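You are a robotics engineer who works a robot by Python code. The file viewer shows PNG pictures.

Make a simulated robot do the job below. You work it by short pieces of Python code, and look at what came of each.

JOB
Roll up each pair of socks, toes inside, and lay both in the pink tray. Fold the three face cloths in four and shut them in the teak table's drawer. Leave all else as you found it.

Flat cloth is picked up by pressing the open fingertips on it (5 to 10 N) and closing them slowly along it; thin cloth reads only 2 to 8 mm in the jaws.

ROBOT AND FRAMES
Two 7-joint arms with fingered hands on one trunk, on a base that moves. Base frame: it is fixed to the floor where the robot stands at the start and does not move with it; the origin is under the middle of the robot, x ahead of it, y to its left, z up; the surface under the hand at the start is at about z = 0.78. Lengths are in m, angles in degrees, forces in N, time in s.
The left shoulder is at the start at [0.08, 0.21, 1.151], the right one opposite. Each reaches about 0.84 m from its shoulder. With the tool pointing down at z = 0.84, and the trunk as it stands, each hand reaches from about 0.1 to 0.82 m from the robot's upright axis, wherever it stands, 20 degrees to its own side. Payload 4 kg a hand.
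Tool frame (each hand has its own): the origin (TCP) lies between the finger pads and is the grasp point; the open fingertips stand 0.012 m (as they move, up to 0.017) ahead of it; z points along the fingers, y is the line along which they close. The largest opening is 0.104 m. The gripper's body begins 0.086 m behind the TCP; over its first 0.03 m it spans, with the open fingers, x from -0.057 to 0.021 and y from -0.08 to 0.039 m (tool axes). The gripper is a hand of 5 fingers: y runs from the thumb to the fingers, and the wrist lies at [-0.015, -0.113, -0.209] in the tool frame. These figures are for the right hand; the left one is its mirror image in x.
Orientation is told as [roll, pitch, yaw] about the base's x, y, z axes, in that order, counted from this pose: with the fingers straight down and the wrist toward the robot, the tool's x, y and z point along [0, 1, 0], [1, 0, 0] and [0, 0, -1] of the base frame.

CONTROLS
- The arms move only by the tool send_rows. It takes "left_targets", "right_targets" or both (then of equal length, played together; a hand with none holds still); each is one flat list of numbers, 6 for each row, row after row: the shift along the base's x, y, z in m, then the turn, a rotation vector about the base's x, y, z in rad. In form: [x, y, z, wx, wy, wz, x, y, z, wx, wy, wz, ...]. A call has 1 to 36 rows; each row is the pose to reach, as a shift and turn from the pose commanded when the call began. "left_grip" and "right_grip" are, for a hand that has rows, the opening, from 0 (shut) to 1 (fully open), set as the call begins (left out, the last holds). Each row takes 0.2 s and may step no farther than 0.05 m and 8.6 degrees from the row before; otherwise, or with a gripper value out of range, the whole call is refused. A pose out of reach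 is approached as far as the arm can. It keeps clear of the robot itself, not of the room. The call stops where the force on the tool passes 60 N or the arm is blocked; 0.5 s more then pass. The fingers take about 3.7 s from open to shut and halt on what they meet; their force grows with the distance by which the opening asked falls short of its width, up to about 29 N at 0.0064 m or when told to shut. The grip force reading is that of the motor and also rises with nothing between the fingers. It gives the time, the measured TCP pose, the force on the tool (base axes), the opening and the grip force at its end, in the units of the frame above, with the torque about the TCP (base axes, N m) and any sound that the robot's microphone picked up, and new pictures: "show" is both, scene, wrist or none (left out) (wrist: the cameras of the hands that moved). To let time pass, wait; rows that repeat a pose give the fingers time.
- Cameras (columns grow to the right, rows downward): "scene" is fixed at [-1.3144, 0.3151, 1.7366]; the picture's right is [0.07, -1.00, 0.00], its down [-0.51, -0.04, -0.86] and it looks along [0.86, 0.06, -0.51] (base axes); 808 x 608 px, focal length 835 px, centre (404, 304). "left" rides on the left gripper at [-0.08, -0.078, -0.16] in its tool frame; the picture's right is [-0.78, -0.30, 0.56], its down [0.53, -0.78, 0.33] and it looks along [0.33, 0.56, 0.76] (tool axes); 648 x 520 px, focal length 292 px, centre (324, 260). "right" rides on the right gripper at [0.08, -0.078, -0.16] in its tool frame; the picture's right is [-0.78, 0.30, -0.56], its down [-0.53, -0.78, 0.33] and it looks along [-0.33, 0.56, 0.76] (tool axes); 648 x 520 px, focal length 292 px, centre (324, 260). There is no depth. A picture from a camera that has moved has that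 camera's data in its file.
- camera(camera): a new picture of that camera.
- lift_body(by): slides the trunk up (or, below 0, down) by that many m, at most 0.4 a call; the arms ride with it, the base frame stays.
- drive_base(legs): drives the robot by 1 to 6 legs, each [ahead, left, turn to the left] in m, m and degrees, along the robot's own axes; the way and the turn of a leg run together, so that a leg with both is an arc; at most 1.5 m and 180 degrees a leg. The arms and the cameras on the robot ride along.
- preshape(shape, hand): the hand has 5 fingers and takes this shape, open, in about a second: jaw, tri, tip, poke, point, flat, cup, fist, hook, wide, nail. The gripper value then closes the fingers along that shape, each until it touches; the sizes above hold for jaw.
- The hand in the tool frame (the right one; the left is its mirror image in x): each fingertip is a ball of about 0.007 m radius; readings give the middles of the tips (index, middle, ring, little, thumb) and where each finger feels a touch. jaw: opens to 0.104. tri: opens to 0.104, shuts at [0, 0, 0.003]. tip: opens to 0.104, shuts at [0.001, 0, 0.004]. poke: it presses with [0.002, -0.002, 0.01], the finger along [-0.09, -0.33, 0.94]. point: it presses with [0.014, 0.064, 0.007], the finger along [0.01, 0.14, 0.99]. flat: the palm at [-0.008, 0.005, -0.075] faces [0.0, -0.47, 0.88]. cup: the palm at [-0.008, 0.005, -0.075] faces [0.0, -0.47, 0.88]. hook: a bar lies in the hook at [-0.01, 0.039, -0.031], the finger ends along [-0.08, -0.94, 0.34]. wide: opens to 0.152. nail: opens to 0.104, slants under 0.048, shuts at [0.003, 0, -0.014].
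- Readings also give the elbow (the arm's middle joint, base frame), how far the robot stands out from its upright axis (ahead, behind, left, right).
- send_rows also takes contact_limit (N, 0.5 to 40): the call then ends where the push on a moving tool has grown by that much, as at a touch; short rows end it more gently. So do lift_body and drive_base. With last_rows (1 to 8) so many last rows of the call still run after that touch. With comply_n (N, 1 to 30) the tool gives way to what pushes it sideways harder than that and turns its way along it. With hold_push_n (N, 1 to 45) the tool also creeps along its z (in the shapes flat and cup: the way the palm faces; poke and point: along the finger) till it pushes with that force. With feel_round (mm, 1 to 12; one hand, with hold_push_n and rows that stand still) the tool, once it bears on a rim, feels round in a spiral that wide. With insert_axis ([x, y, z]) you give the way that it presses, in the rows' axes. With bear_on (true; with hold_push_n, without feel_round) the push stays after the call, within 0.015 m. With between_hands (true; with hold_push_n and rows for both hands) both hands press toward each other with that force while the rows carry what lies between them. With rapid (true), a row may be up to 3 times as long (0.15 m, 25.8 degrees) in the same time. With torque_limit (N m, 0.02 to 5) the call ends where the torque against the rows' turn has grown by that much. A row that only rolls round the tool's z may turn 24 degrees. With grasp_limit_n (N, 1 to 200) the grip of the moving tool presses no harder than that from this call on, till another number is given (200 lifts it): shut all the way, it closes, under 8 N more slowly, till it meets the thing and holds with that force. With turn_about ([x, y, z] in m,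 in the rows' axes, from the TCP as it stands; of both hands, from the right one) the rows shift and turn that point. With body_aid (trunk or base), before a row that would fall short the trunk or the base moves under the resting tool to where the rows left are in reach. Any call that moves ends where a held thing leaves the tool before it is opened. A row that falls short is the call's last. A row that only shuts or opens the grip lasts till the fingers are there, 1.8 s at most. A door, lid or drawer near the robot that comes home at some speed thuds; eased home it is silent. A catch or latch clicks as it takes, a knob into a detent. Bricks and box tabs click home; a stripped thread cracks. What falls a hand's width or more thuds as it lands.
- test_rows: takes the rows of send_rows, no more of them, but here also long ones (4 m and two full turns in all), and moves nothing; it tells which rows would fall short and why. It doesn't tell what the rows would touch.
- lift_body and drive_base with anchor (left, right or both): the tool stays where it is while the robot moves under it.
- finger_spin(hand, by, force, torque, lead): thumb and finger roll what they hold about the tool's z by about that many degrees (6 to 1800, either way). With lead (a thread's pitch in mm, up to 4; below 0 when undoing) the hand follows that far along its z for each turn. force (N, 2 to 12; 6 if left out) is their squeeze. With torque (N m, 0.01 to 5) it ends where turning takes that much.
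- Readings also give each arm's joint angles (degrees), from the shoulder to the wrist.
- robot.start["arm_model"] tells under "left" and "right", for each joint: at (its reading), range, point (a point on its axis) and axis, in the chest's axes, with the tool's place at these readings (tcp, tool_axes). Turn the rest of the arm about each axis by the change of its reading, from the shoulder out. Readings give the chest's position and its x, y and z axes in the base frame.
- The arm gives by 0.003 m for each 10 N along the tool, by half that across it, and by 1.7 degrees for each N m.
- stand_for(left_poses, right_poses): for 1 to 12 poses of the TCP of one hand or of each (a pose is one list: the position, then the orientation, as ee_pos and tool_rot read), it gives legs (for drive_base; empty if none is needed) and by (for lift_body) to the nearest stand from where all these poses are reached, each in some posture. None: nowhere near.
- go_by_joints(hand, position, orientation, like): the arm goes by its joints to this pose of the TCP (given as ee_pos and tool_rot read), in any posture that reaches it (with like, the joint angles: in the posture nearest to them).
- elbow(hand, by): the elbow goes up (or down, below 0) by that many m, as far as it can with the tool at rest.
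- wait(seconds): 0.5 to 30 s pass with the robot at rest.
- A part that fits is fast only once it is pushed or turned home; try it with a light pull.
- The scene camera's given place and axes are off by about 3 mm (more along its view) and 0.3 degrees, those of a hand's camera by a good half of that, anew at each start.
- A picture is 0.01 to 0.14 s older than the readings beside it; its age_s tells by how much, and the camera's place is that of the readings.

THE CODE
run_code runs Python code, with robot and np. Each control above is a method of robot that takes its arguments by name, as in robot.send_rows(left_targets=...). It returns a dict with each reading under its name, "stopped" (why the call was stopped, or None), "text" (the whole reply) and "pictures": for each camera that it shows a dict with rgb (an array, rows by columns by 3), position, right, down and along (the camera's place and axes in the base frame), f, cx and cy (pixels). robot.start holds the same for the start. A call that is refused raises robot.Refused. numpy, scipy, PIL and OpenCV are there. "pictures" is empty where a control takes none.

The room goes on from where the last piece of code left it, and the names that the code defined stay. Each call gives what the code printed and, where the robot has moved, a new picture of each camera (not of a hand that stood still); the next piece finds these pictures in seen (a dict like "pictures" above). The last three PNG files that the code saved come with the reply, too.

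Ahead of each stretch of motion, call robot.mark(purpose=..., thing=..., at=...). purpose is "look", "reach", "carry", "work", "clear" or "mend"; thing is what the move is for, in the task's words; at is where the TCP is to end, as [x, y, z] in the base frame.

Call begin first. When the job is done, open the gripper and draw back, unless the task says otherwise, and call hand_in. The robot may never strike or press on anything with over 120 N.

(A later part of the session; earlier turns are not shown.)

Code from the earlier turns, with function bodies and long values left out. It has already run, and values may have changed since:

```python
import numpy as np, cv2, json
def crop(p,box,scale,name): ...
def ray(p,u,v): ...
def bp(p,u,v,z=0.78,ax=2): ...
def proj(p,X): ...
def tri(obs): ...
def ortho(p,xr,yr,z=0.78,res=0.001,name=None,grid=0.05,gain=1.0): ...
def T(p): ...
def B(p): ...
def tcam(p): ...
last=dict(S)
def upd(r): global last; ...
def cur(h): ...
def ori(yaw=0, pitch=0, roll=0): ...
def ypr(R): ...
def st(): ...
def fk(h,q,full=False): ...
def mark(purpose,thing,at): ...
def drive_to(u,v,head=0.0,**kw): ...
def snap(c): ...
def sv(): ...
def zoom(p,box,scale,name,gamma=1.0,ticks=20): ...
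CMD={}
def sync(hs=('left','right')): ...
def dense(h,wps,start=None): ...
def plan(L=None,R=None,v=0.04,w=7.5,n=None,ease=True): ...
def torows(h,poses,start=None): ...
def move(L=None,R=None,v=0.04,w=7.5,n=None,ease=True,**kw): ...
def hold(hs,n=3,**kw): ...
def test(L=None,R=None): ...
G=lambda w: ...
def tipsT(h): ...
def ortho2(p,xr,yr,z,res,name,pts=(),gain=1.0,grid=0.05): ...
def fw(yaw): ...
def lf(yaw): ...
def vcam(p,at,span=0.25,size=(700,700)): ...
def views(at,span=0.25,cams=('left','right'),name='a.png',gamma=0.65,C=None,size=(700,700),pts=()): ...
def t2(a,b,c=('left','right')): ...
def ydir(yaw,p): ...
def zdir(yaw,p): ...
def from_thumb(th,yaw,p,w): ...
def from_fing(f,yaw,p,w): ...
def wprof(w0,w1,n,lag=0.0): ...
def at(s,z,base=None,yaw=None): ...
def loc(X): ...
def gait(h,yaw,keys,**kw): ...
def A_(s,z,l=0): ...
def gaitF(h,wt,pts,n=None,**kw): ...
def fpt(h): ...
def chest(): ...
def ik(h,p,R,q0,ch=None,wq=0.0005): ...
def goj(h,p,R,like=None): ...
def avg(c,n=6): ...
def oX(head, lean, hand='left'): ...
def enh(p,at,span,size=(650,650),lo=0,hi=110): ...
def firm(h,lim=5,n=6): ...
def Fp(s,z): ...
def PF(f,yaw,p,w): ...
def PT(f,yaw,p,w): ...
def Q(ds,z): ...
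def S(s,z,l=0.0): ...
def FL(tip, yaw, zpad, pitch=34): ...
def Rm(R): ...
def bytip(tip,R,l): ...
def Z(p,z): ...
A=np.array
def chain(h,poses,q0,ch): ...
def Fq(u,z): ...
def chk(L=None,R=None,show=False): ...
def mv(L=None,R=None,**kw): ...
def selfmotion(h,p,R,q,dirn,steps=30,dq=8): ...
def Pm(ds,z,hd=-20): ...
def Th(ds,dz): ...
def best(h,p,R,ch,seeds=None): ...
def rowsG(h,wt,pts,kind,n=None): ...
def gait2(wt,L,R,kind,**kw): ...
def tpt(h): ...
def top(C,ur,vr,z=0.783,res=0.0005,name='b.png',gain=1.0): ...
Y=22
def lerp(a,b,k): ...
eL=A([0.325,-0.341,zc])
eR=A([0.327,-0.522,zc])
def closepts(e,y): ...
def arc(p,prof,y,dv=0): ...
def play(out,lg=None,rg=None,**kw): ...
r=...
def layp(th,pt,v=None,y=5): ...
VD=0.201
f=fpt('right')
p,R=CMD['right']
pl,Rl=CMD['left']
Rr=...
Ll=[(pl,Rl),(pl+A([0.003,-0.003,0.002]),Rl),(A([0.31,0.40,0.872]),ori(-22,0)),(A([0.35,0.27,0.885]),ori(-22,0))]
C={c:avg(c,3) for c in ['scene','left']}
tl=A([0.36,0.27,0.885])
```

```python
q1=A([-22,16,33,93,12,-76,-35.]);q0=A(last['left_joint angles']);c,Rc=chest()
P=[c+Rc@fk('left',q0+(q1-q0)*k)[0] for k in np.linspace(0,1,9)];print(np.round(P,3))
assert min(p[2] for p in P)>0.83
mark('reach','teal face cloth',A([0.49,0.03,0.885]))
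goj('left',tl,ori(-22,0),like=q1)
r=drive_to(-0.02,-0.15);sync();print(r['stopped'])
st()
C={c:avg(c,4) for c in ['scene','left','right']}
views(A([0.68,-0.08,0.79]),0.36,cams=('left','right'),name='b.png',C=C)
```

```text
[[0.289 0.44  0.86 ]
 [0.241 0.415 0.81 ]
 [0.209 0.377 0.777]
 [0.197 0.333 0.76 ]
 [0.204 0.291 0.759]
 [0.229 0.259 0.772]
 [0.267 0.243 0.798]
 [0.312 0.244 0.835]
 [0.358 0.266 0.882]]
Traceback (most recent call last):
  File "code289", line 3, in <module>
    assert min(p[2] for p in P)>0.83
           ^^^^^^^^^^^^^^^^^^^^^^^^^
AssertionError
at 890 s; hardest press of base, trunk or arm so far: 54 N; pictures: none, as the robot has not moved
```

```python
mark('reach','teal face cloth',A([0.49,0.03,0.885]))
upd(robot.elbow(hand='left',by=-0.2));print(last['left_joint angles'],T(last['left_elbow']))
mv(L=[(A([0.32,0.37,0.878]),ori(-22,0)),(tl,ori(-22,0))],v=0.035,lg=G(0.06))
r=drive_to(-0.02,-0.15);sync();print(r['stopped'])
st()
C={c:avg(c,4) for c in ['scene','left','right']}
views(A([0.68,-0.08,0.79]),0.36,cams=('left','right'),name='b.png',C=C)
```

```text
[-106.0, -15.5, 135.7, 91.1, 39.5, -77.9, -50.7] [-0.069   0.3613  0.989 ]
left hand would fall short: row 2 (row 2: joint 1 at its end (1 is at the shoulder); short by 0.053 m and 0.0 degrees; another posture of the arm reaches the last pose; with body_aid the robot looks for a place from which the rows are in reach)
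left fingertips at the last pose, as now bent (base frame): [[0.313, 0.332, 0.881], [0.316, 0.349, 0.881], [0.319, 0.365, 0.885], [0.324, 0.379, 0.897], [0.271, 0.345, 0.882]]
Traceback (most recent call last):
  File "code290", line 3, in <module>
    mv(L=[(A([0.32,0.37,0.878]),ori(-22,0)),(tl,ori(-22,0))],v=0.035,lg=G(0.06))
    ~~^^^^^^^^^^^^^^^^^^^^^^^^^^^^^^^^^^^^^^^^^^^^^^^^^^^^^^^^^^^^^^^^^^^^^^^^^^
  File "code208", line 12, in mv
    chk(L,R);return move(L=L,R=R,**kw)
    ~~~^^^^^
  File "code208", line 10, in chk
    if not t.startswith('every row'): raise RuntimeError('rows fall short')
                                      ^^^^^^^^^^^^^^^^^^^^^^^^^^^^^^^^^^^^^
RuntimeError: rows fall short
at 892 s; hardest press of base, trunk or arm so far: 54 N; pictures: scene
```

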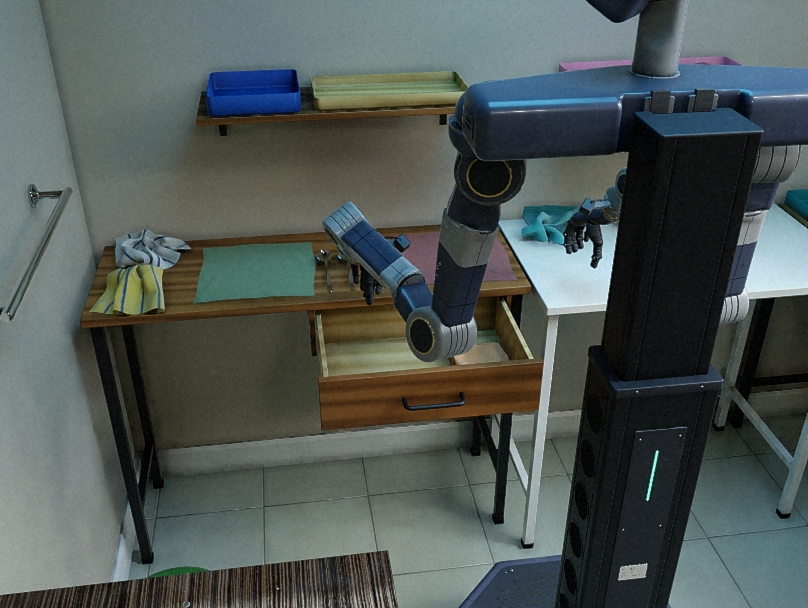

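```python
q0=A(last['left_joint angles']);c,Rc=chest()
P=[c+Rc@fk('left',q0+(q1-q0)*k)[0] for k in np.linspace(0,1,9)];print(np.round(P,3))
assert min(p[2] for p in P)>0.82
goj('left',tl,ori(-22,0),like=q1)
r=drive_to(-0.02,-0.15);sync();print(r['stopped'])
st()
C={c:avg(c,4) for c in ['scene','left','right']}
views(A([0.68,-0.08,0.79]),0.36,cams=('left','right'),name='b.png',C=C)
```

```text
[[0.289 0.44  0.862]
 [0.261 0.414 0.828]
 [0.244 0.381 0.806]
 [0.239 0.346 0.794]
 [0.246 0.313 0.794]
 [0.265 0.285 0.804]
 [0.292 0.267 0.823]
 [0.324 0.26  0.85 ]
 [0.358 0.266 0.882]]
Traceback (most recent call last):
  File "code291", line 3, in <module>
    assert min(p[2] for p in P)>0.82
           ^^^^^^^^^^^^^^^^^^^^^^^^^
AssertionError
at 892 s; hardest press of base, trunk or arm so far: 54 N; pictures: none, as the robot has not moved
```

```python
goj('left',tl,ori(-22,0),like=q1)
print(last['stopped'],last['left_joint angles'])
r=drive_to(-0.02,-0.15);sync();print(r['stopped'])
st()
C={c:avg(c,4) for c in ['scene','left','right']}
views(A([0.68,-0.08,0.79]),0.36,cams=('left','right'),name='b.png',C=C)
```

```text
None [-20.5, 16.0, 31.4, 93.6, 11.9, -76.3, -34.0]
None
t 898.8 stopped None base [-0.0201 -0.1501] 11.8 chest z 1.2812
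left [0.4916 0.028  0.8849] [-22.7  -0.2   0. ] F [-0.2 -1.5 -0.3] w 0.0271 gf 0.1 jaw q [-20.4, 16.0, 31.5, 93.6, 11.9, -76.3, -34.1] elb [0.117 0.023 0.988]
right [ 0.4769 -0.2724  0.8854] [21.1  0.2  0.1] F [-0.1  3.6  0.7] w 0.0598 gf 0.0 jaw q [5.4, 12.0, -14.2, 96.3, 10.9, -71.4, -12.2] elb [ 0.097 -0.373  0.984]
at 899 s; hardest press of base, trunk or arm so far: 54 N; pictures: scene, right, left, b.png
```

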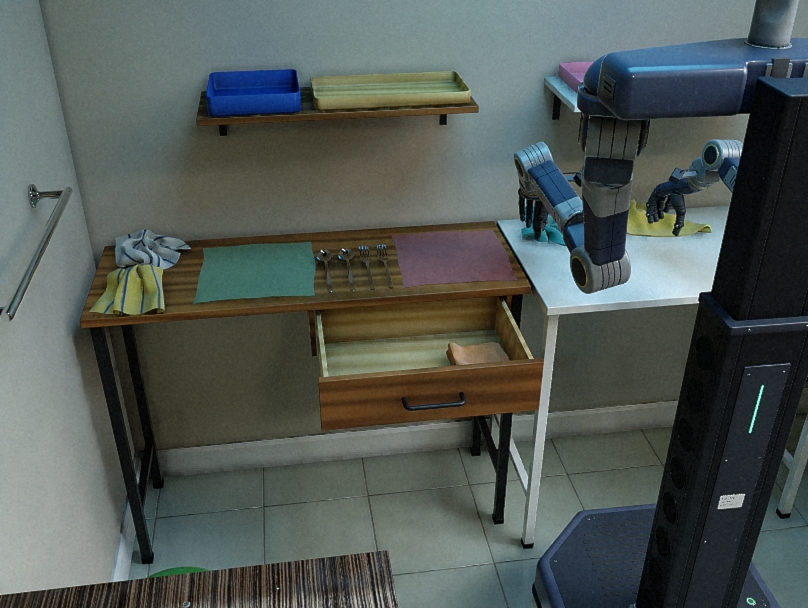

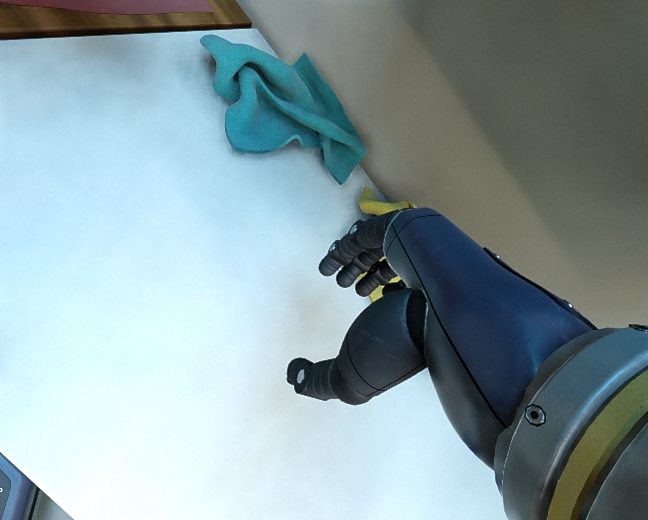

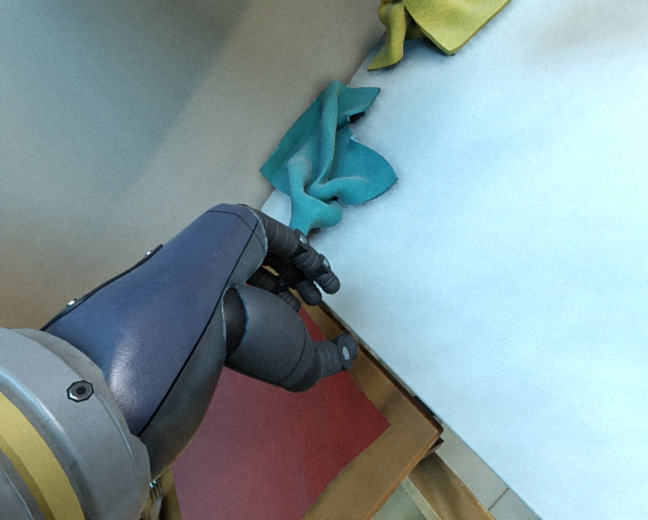

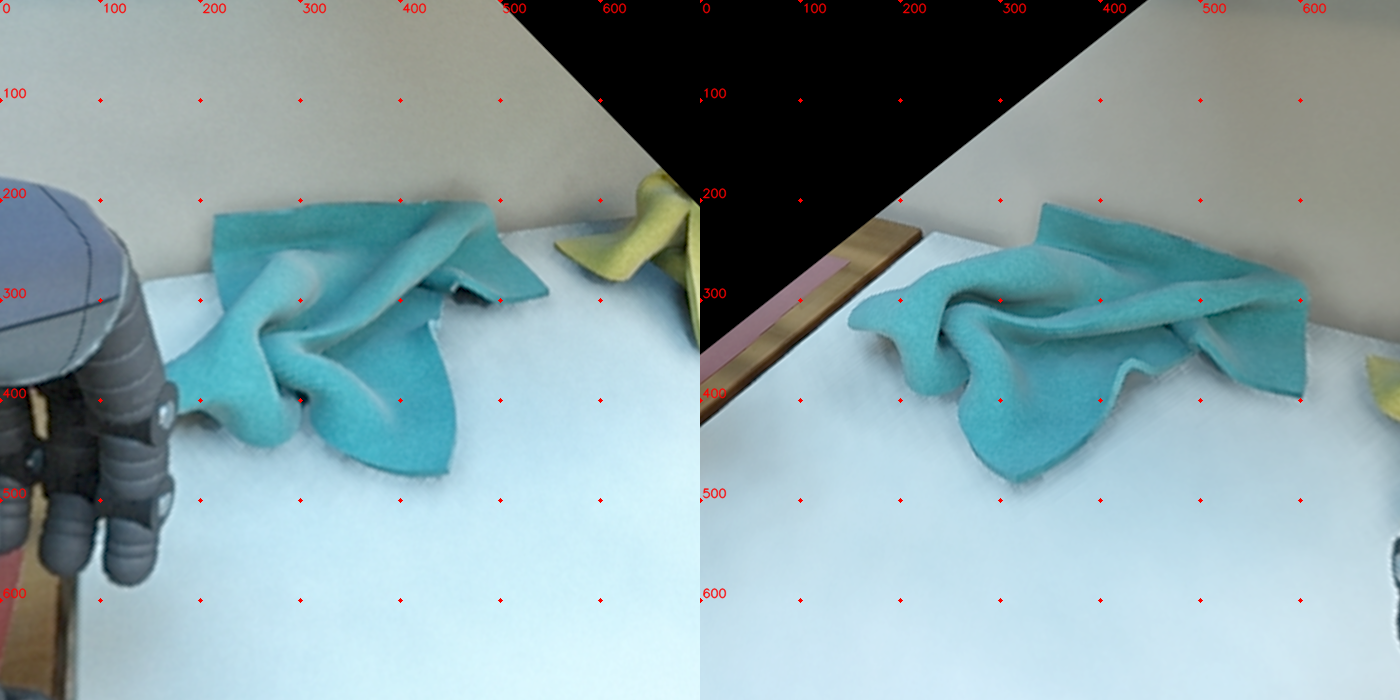

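```python
Fc=t2((447,470),(315,481));Rc_=t2((548,292),(602,393));Bc=t2((214,214),(344,205))
t2((430,322),(428,361));t2((455,284),(497,334));t2((487,207),(606,292));t2((390,420),(310,405));t2((275,440),(240,390))
top({'left':C['left'],'right':C['right']},(0.54,0.82),(-0.28,0.05),z=0.784)
```

```text
[ 0.5945 -0.1049  0.7865] err 0.0009
[ 0.7106 -0.2035  0.7842] err 0.0009
[ 0.792  -0.0224  0.8103] err 0.0020
[ 0.6807 -0.1227  0.7985] err 0.0015
[ 0.7132 -0.1468  0.7987] err 0.0007
[ 0.7768 -0.1887  0.8023] err 0.0024
[ 0.6237 -0.086   0.7966] err 0.0018
[ 0.6431 -0.0347  0.7734] err 0.0010
at 899 s; hardest press of base, trunk or arm so far: 54 N; pictures: b.png
```

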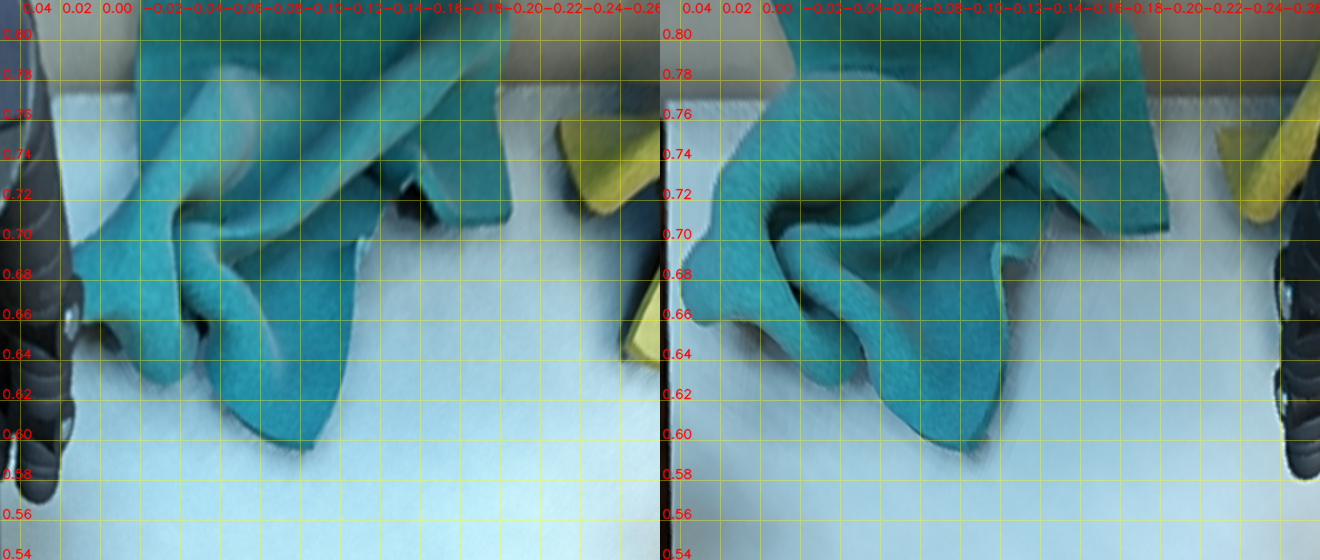

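```python
fL=A([0.617,-0.099,0.7888]);fR=A([0.729,-0.177,0.7888]);yL,yR=-10,30
mark('reach','teal face cloth',PF(fR,yR,-5,0.06)[0])
r=drive_to(0.03,-0.19);sync();print(r['stopped'])
Ll=[PF(A([0.60,-0.055,0.865]),-17,-2,0.045),PF(Z(fL,0.822),yL,-5,0.06)]
Rr=[PF(A([0.66,-0.225,0.85]),26,-3,0.06),PF(Z(fR,0.822),yR,-5,0.06)]
chk(Ll+[PF(fL,yL,-5,0.06)],Rr+[PF(fR,yR,-5,0.06)])
mv(L=Ll,R=Rr,v=0.03,lg=G(0.06))
st();print(tipsT('left'),tipsT('right'))
C={c:avg(c,4) for c in ['left','right']}
views(A([0.67,-0.14,0.79]),0.26,cams=('left','right'),name='b.png',C=C,pts=[Z(t,0.783) for t in list(tipsT('left')[:2])+list(tipsT('right')[:2])])
```

```text
None
t 902.8 stopped None base [ 0.0294 -0.1953] 12.3 chest z 1.2812
left [ 0.5797 -0.0918  0.8297] [-10.   -4.9   0.1] F [-0.7 -0.1  0.5] w 0.0611 gf 0.1 jaw q [-30.3, 23.2, 26.6, 75.1, -7.0, -63.9, -6.1] elb [ 0.189 -0.042  0.998]
right [ 0.6972 -0.1945  0.829 ] [30.1 -4.8  0.2] F [-1.4  1.4 -0.5] w 0.0598 gf 0.0 jaw q [-12.9, 55.9, -15.1, 21.7, 21.5, -45.6, -15.8] elb [ 0.34  -0.354  1.097]
[[ 0.6142 -0.104   0.8227]
 [ 0.6173 -0.0874  0.8228]
 [ 0.6205 -0.0718  0.826 ]
 [ 0.6277 -0.0576  0.8384]
 [ 0.541  -0.0857  0.8306]] [[ 0.7255 -0.17    0.8221]
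 [ 0.7338 -0.1857  0.8217]
 [ 0.7423 -0.1988  0.8255]
 [ 0.7545 -0.2106  0.8374]
 [ 0.6641 -0.2137  0.8292]]
at 903 s; hardest press of base, trunk or arm so far: 54 N; pictures: scene, right, left, b.png
```

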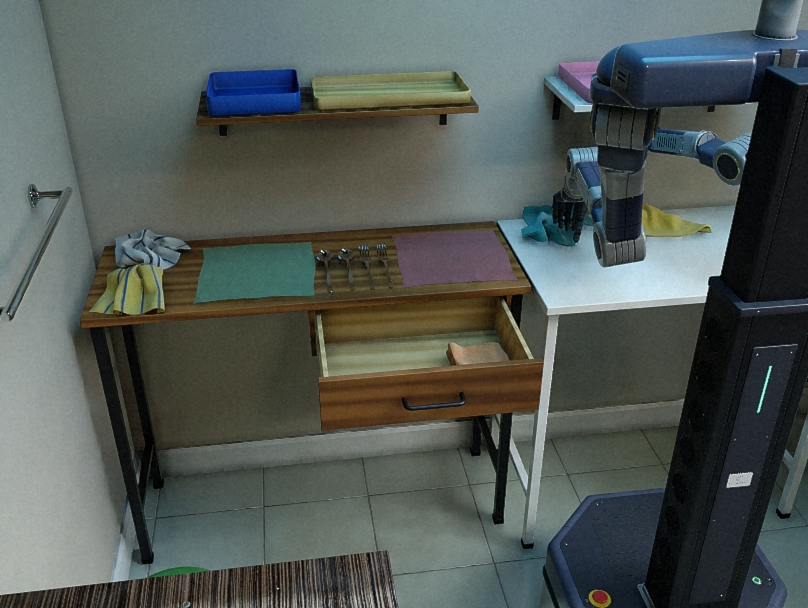

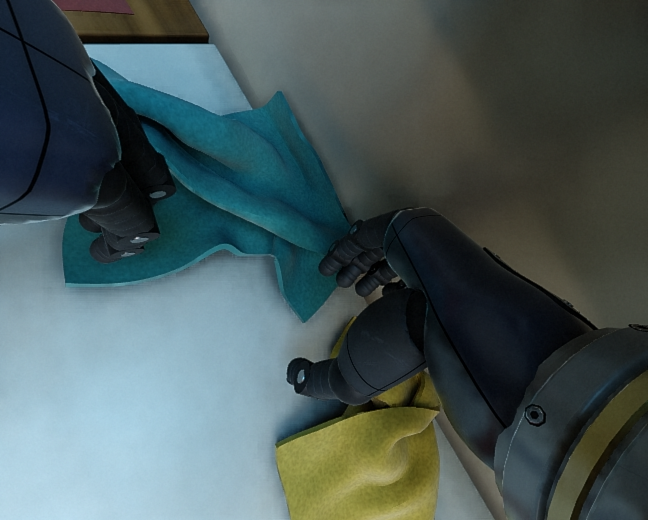

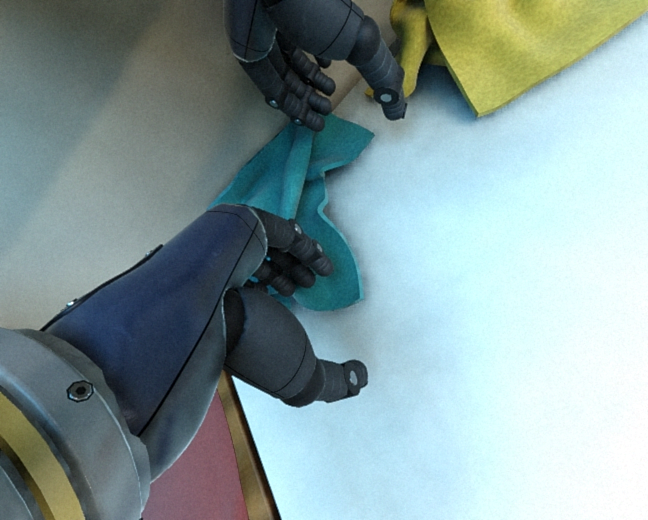

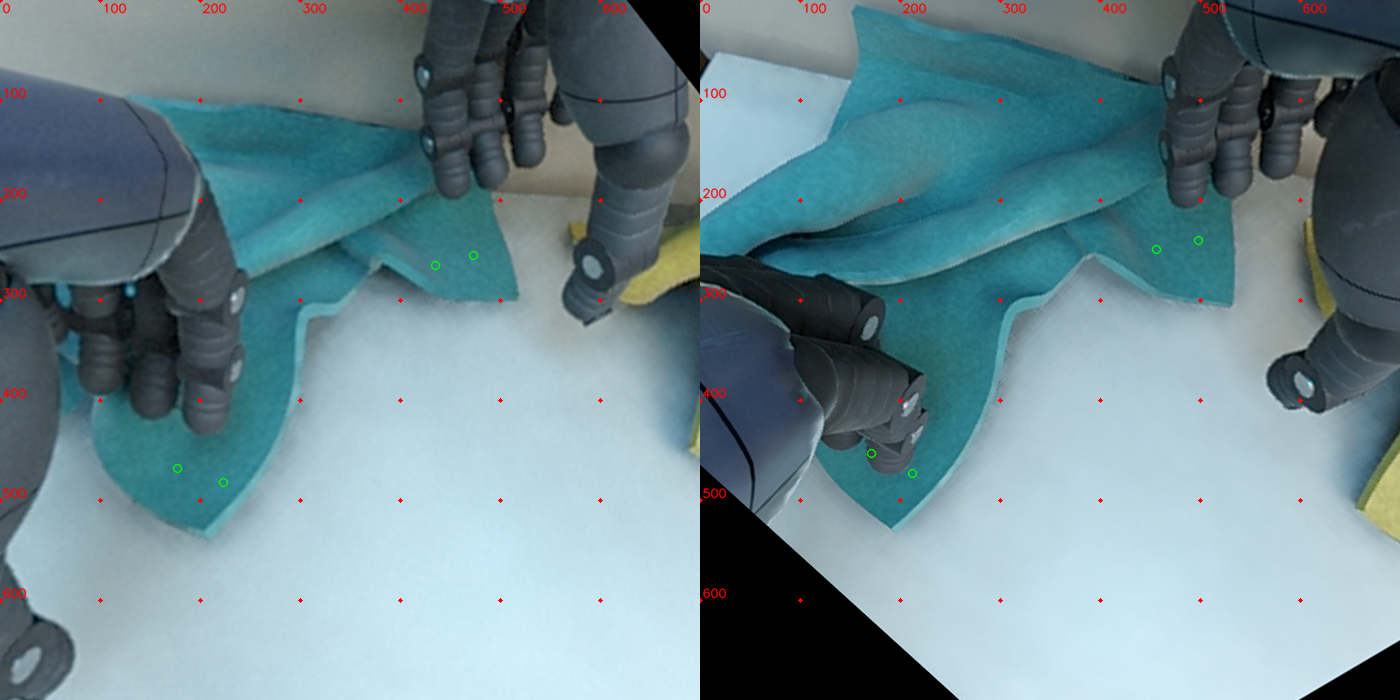

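```python
fL=A([0.622,-0.094,0.7888]);fR=A([0.732,-0.179,0.7888])
mv(L=[PF(Z(fL,0.80),yL,-5,0.06),PF(fL,yL,-5,0.06)],R=[PF(Z(fR,0.80),yR,-5,0.06),PF(fR,yR,-5,0.06)],v=0.012)
print(T(last['left_wrist_force']),T(last['right_wrist_force']),last.get('left_touch'),last.get('right_touch'))
print(tipsT('left')[:2],tipsT('right')[:2])
```

```text
[ 0.8693 -0.7031  3.6   ] [-0.3089  2.3205  4.5   ] [[-0.0059, 0.0061, -0.0048], [0.0109, 0.0041, -0.0038], [0.0273, 0.0046, -0.0047], [0.0437, 0.0051, -0.0109], [-0.0007, -0.0027, -0.0048]] [[0.0098, 0.0554, 0.0107], None, None, None, None]
[[ 0.62   -0.0986  0.7912]
 [ 0.623  -0.082   0.7913]] [[ 0.729  -0.1712  0.79  ]
 [ 0.7373 -0.1869  0.7897]]
at 904 s; hardest press of base, trunk or arm so far: 54 N; pictures: scene, right, left
```

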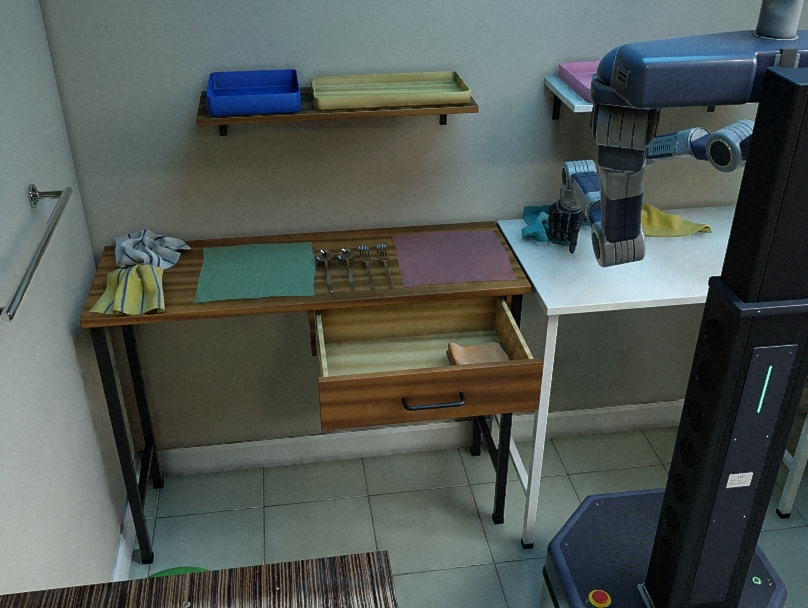

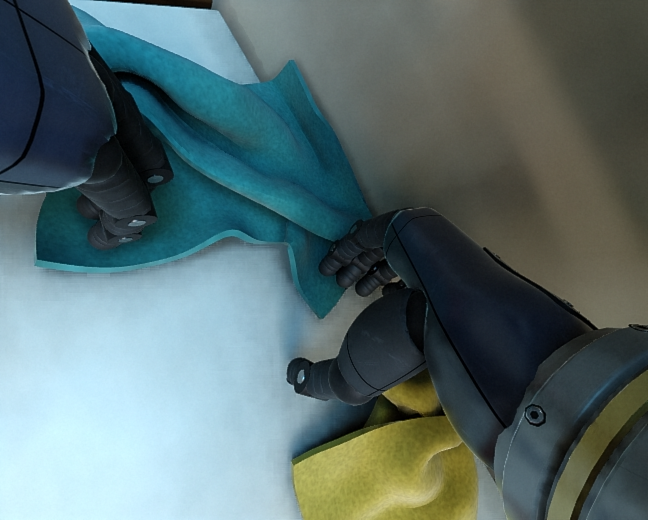

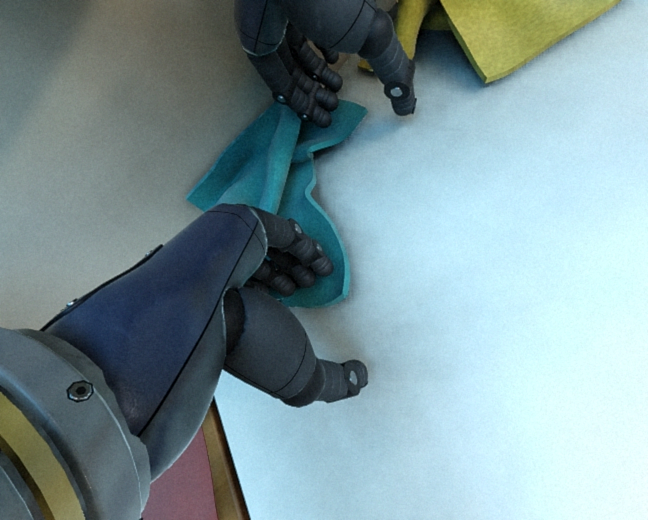

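```python
zc=0.7888
Ll=[PF(A([u,v,zc]),y,-5,0.06) for u,v,y in [(0.555,-0.07,-20),(0.49,-0.056,-33),(0.45,-0.08,-46),(0.405,-0.10,-52)]]
Rr=[PF(A([u,v,zc]),y,-5,0.06) for u,v,y in [(0.66,-0.19,36),(0.58,-0.215,40),(0.50,-0.265,36),(0.405,-0.297,30)]]
mark('work','teal face cloth',Rr[-1][0])
mv(L=Ll,R=Rr,v=0.016)
st();print(tipsT('left')[:2],tipsT('right')[:2])
C={c:avg(c,4) for c in ['left','right','scene']}
top({'left':C['left'],'right':C['right']},(0.33,0.72),(-0.38,0.04),z=0.784,res=0.0006)
```

```text
t 910.3 stopped None base [ 0.0294 -0.1953] 12.3 chest z 1.2812
left [ 0.3821 -0.0707  0.798 ] [-51.7  -4.8   0.1] F [1.5 0.1 3.7] w 0.0607 gf 0.0 jaw q [-27.7, -11.0, 22.1, 101.4, 28.2, -69.1, -50.0] elb [0.036 0.046 0.99 ]
right [ 0.3727 -0.3151  0.7974] [30.3 -4.7  0. ] F [0.1 3.1 0.9] w 0.0596 gf 0.1 jaw q [6.0, -17.7, -10.0, 106.3, 13.0, -60.3, -31.2] elb [-0.004 -0.394  1.002]
[[ 0.3998 -0.1028  0.791 ]
 [ 0.4131 -0.0921  0.7914]] [[ 0.4023 -0.292   0.7907]
 [ 0.4093 -0.3062  0.7902]]
at 910 s; hardest press of base, trunk or arm so far: 54 N; pictures: scene, right, left, b.png
```

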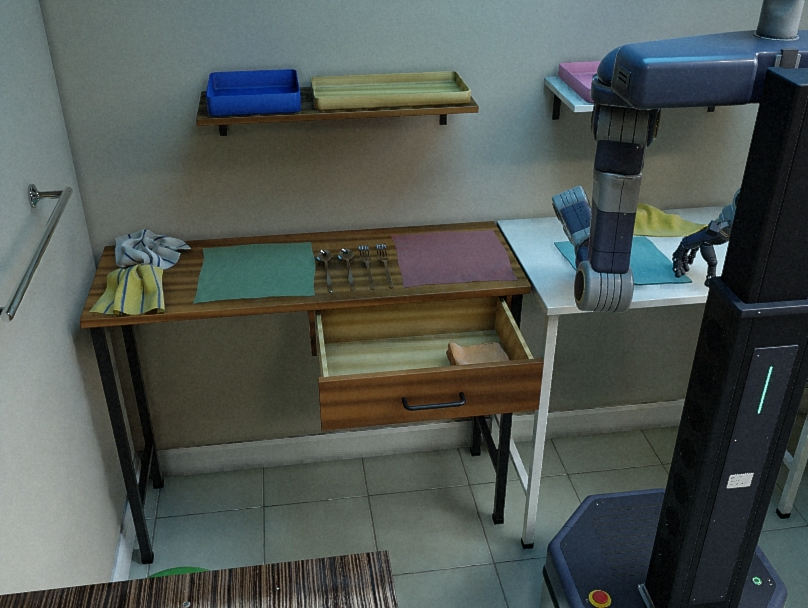

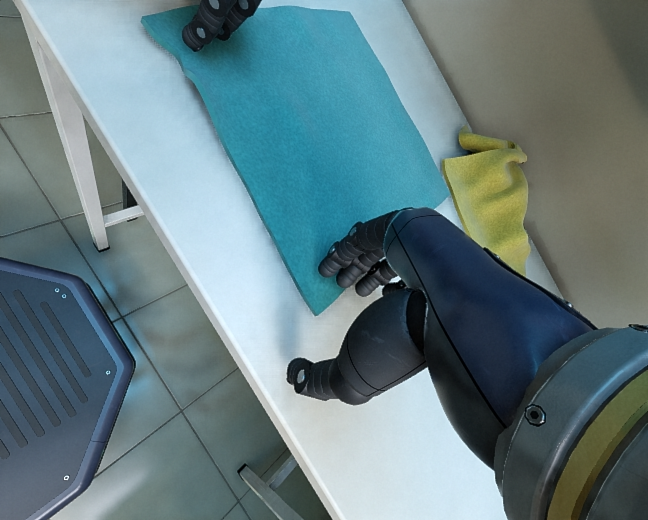

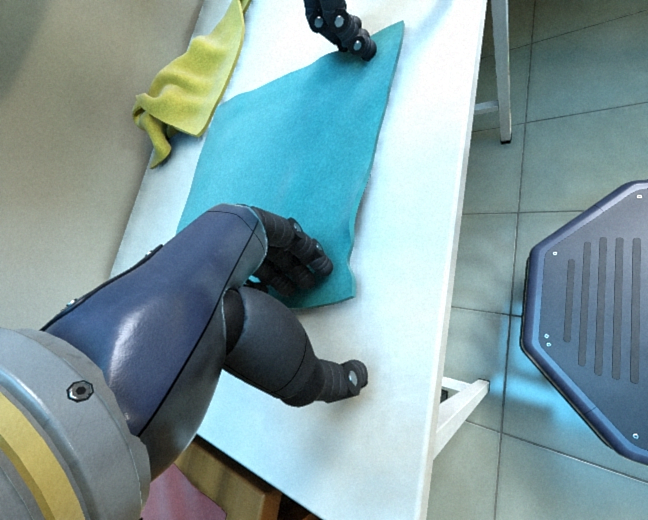

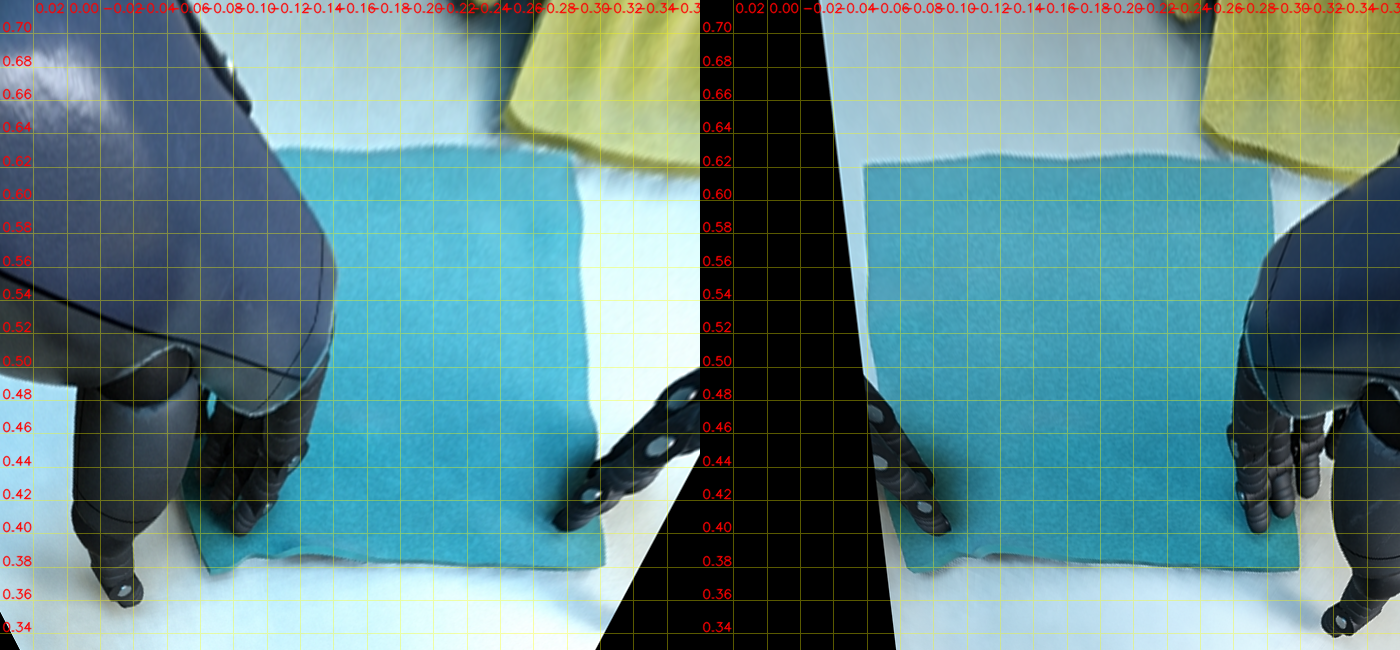

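```python
fL=A([0.409,-0.099,zc])
mark('reach','teal face cloth',PF(fL,-22,-5,0.06)[0])
mv(L=[PF(A([0.405,-0.10,0.803]),-52,-5,0.06),PF(A([0.406,-0.10,0.818]),-40,-5,0.06),PF(Z(fL,0.812),-22,-5,0.06)],v=0.012)
C={c:avg(c,4) for c in ['left','right']}
print(tipsT('left')[:2])
top({'left':C['left'],'right':C['right']},(0.33,0.66),(-0.36,-0.02),z=0.784,res=0.0005)
```

```text
[[ 0.4054 -0.1036  0.8123]
 [ 0.4125 -0.0879  0.813 ]]
at 913 s; hardest press of base, trunk or arm so far: 54 N; pictures: scene, left, b.png
```

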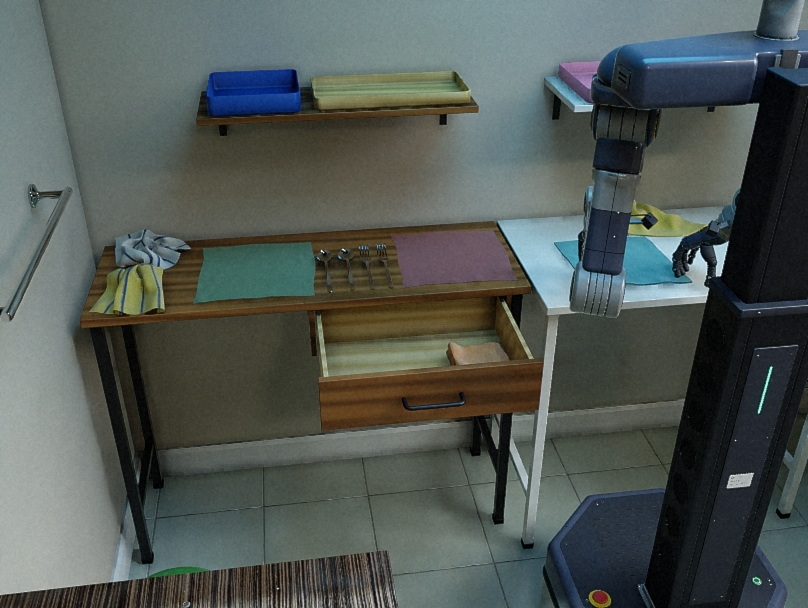

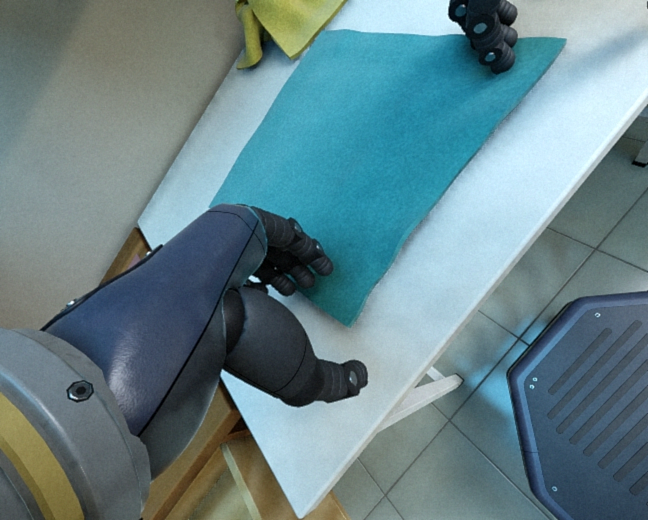

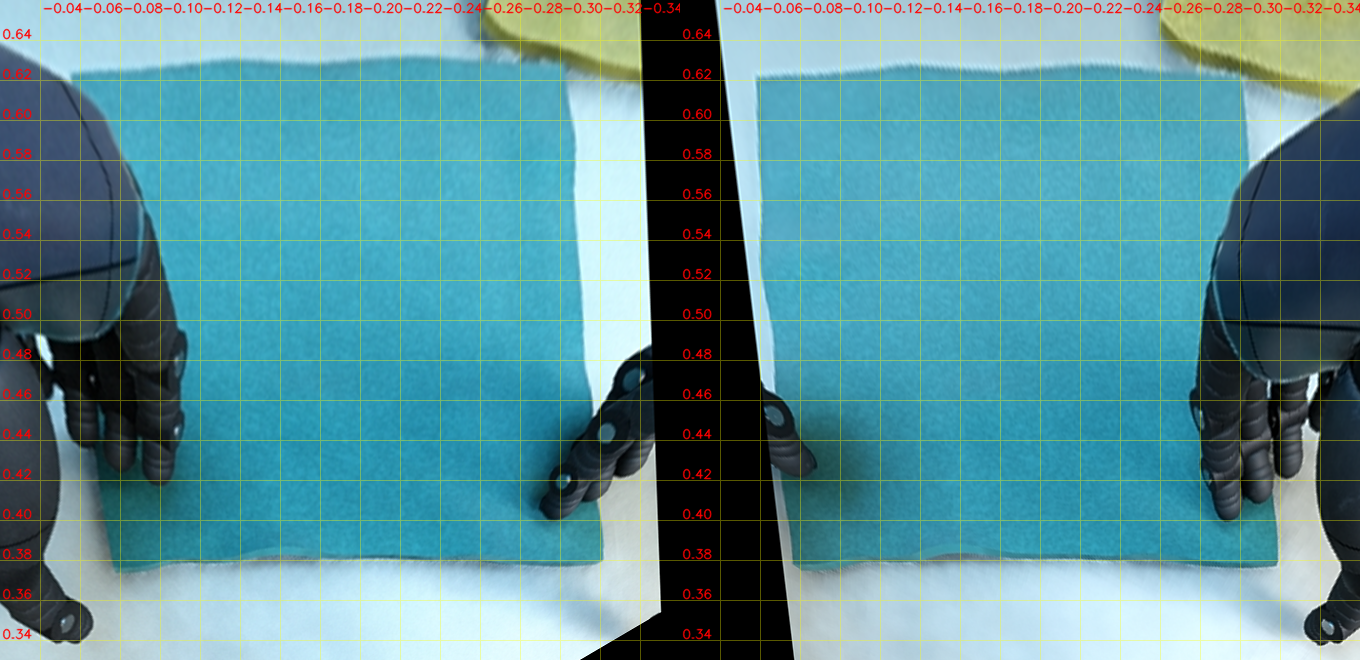

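```python
print(eL,eR,Y)
fL=A([0.405,-0.101,zc])
mv(L=[PF(Z(fL,0.798),-22,-5,0.06),PF(fL,-22,-5,0.06)],v=0.012)
mark('work','teal face cloth',A([0.30,-0.30,0.765]))
r=upd(robot.drive_base(legs=[[-0.048,0.0,0.0]]));print(r['stopped'])
for h in CMD:
    p,R=cur(h);CMD[h]=(A([p[0],p[1],CMD[h][0][2]]),R)
st();print(fpt('left'),fpt('right'),tipsT('left')[:2],tipsT('right')[:2])
C={c:avg(c,4) for c in ['left','right']}
top({'left':C['left'],'right':C['right']},(0.28,0.61),(-0.36,-0.02),z=0.781,res=0.0005)
```

```text
[ 0.325  -0.341   0.7888] [ 0.327  -0.522   0.7888] 22
None
t 915.4 stopped None base [-0.0213 -0.1945] 12.2 chest z 1.281
left [ 0.3211 -0.0864  0.7976] [-21.9  -4.8   0. ] F [ 1.4 -0.8  2.9] w 0.0615 gf 0.0 jaw q [-29.4, -18.4, 9.0, 106.9, 3.5, -56.5, -1.3] elb [-0.043  0.071  1.003]
right [ 0.3235 -0.3148  0.7971] [30.3 -4.6 -0.1] F [-2.4  1.3  1.8] w 0.0596 gf 0.1 jaw q [6.0, -17.8, -10.1, 106.3, 12.9, -60.2, -31.1] elb [-0.052 -0.394  1.001]
[ 0.3562 -0.1005  0.7889] [ 0.3554 -0.2962  0.7891] [[ 0.3526 -0.105   0.7902]
 [ 0.3587 -0.0901  0.7904]] [[ 0.3523 -0.2908  0.7902]
 [ 0.3602 -0.3049  0.7894]]
at 915 s; hardest press of base, trunk or arm so far: 54 N; pictures: scene, right, left, b.png
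```

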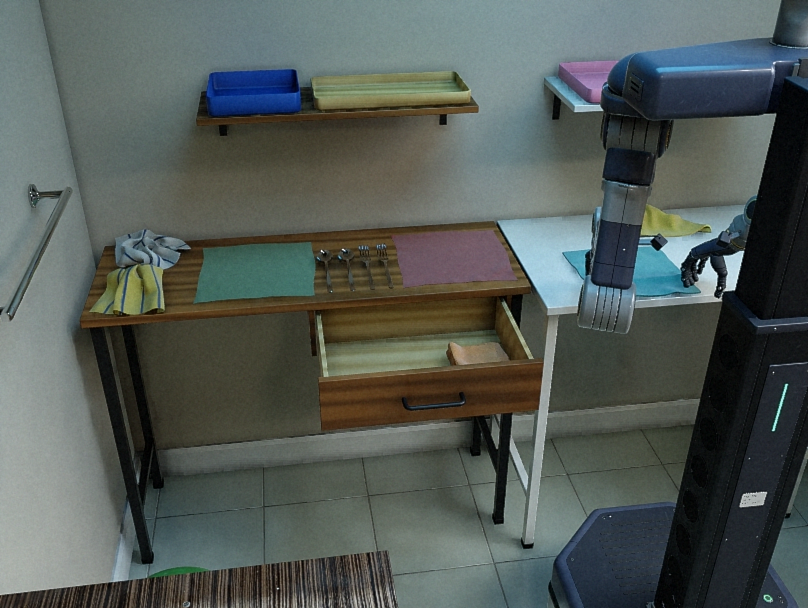

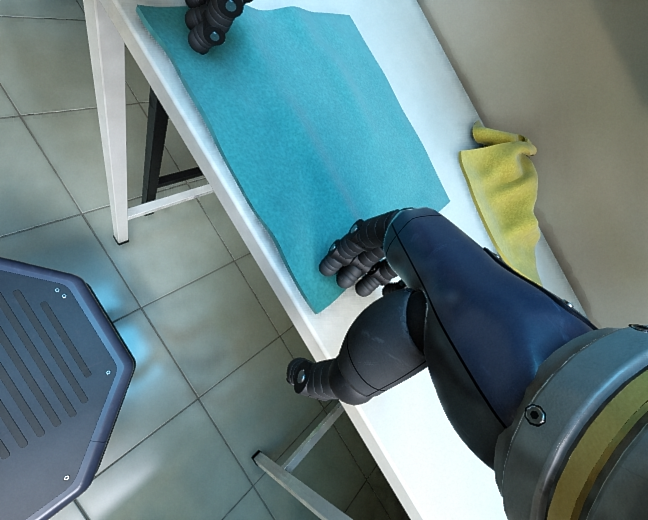

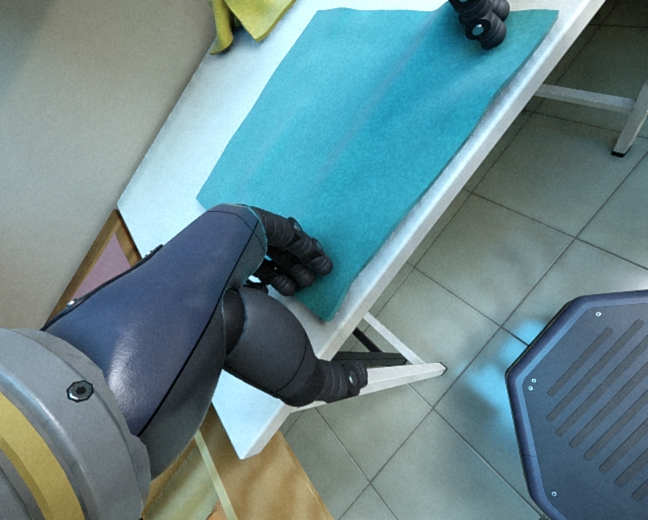

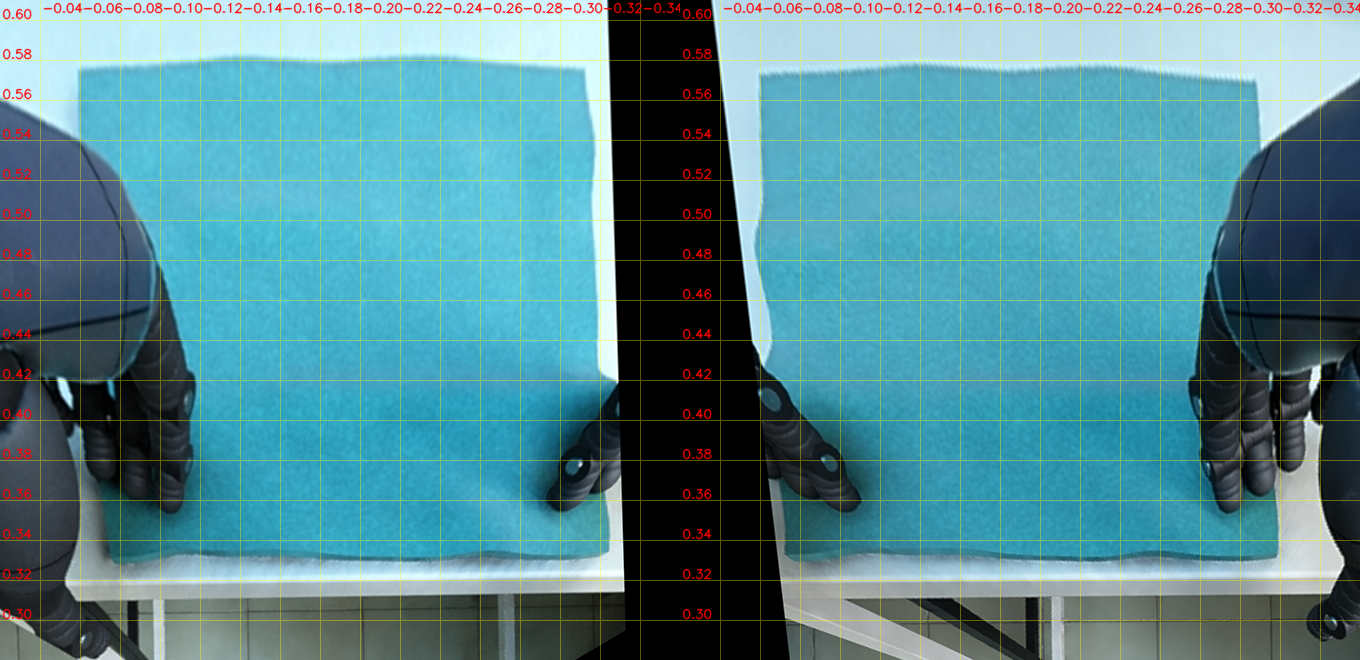

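```python
eL=A([0.322,-0.1005,zc]);eR=A([0.3232,-0.296,zc]);fl,fr=fpt('left'),fpt('right')
ks=[(0.25,8),(0.55,24),(0.8,38),(1,50)]
Ll=[PF(Z(lerp(fl,eL,k),zc),-22,pt,0.06) for k,pt in ks]
Rr=[PF(Z(lerp(fr,eR,k),zc),lerp(30,22,k),pt,0.06) for k,pt in ks]
mark('work','teal face cloth',Rr[-1][0])
mv(L=Ll,R=Rr,v=0.014,w=6)
st();print(tipsT('left'),tipsT('right'))
C={c:avg(c,3) for c in ['left','right','scene']}
views(A([0.31,-0.2,0.78]),0.4,cams=('left','right'),name='b.png',C=C)
```

```text
t 918.6 stopped None base [-0.0213 -0.1945] 12.2 chest z 1.2804
left [ 0.2964 -0.09    0.7648] [-22.   50.    0.2] F [-2.5 -0.9  2.9] w 0.0619 gf 0.0 jaw q [-23.0, -31.5, 0.8, 69.9, 0.6, 48.5, -0.2] elb [-0.102  0.085  1.035]
right [ 0.2979 -0.3063  0.7643] [21.6 50.1  0.1] F [2.6 4.8 5. ] w 0.0596 gf 0.0 jaw q [18.4, -31.3, -1.1, 69.6, 132.2, -58.3, -153.0] elb [-0.106 -0.348  1.034]
[[ 0.3194 -0.1057  0.7919]
 [ 0.3251 -0.0902  0.7903]
 [ 0.3295 -0.0745  0.794 ]
 [ 0.3275 -0.0573  0.8036]
 [ 0.2745 -0.082   0.7333]] [[ 0.3207 -0.2906  0.7905]
 [ 0.3271 -0.3054  0.7898]
 [ 0.3299 -0.322   0.7925]
 [ 0.3293 -0.3398  0.8031]
 [ 0.2773 -0.3146  0.7331]]
at 919 s; hardest press of base, trunk or arm so far: 54 N; pictures: scene, right, left, b.png
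```

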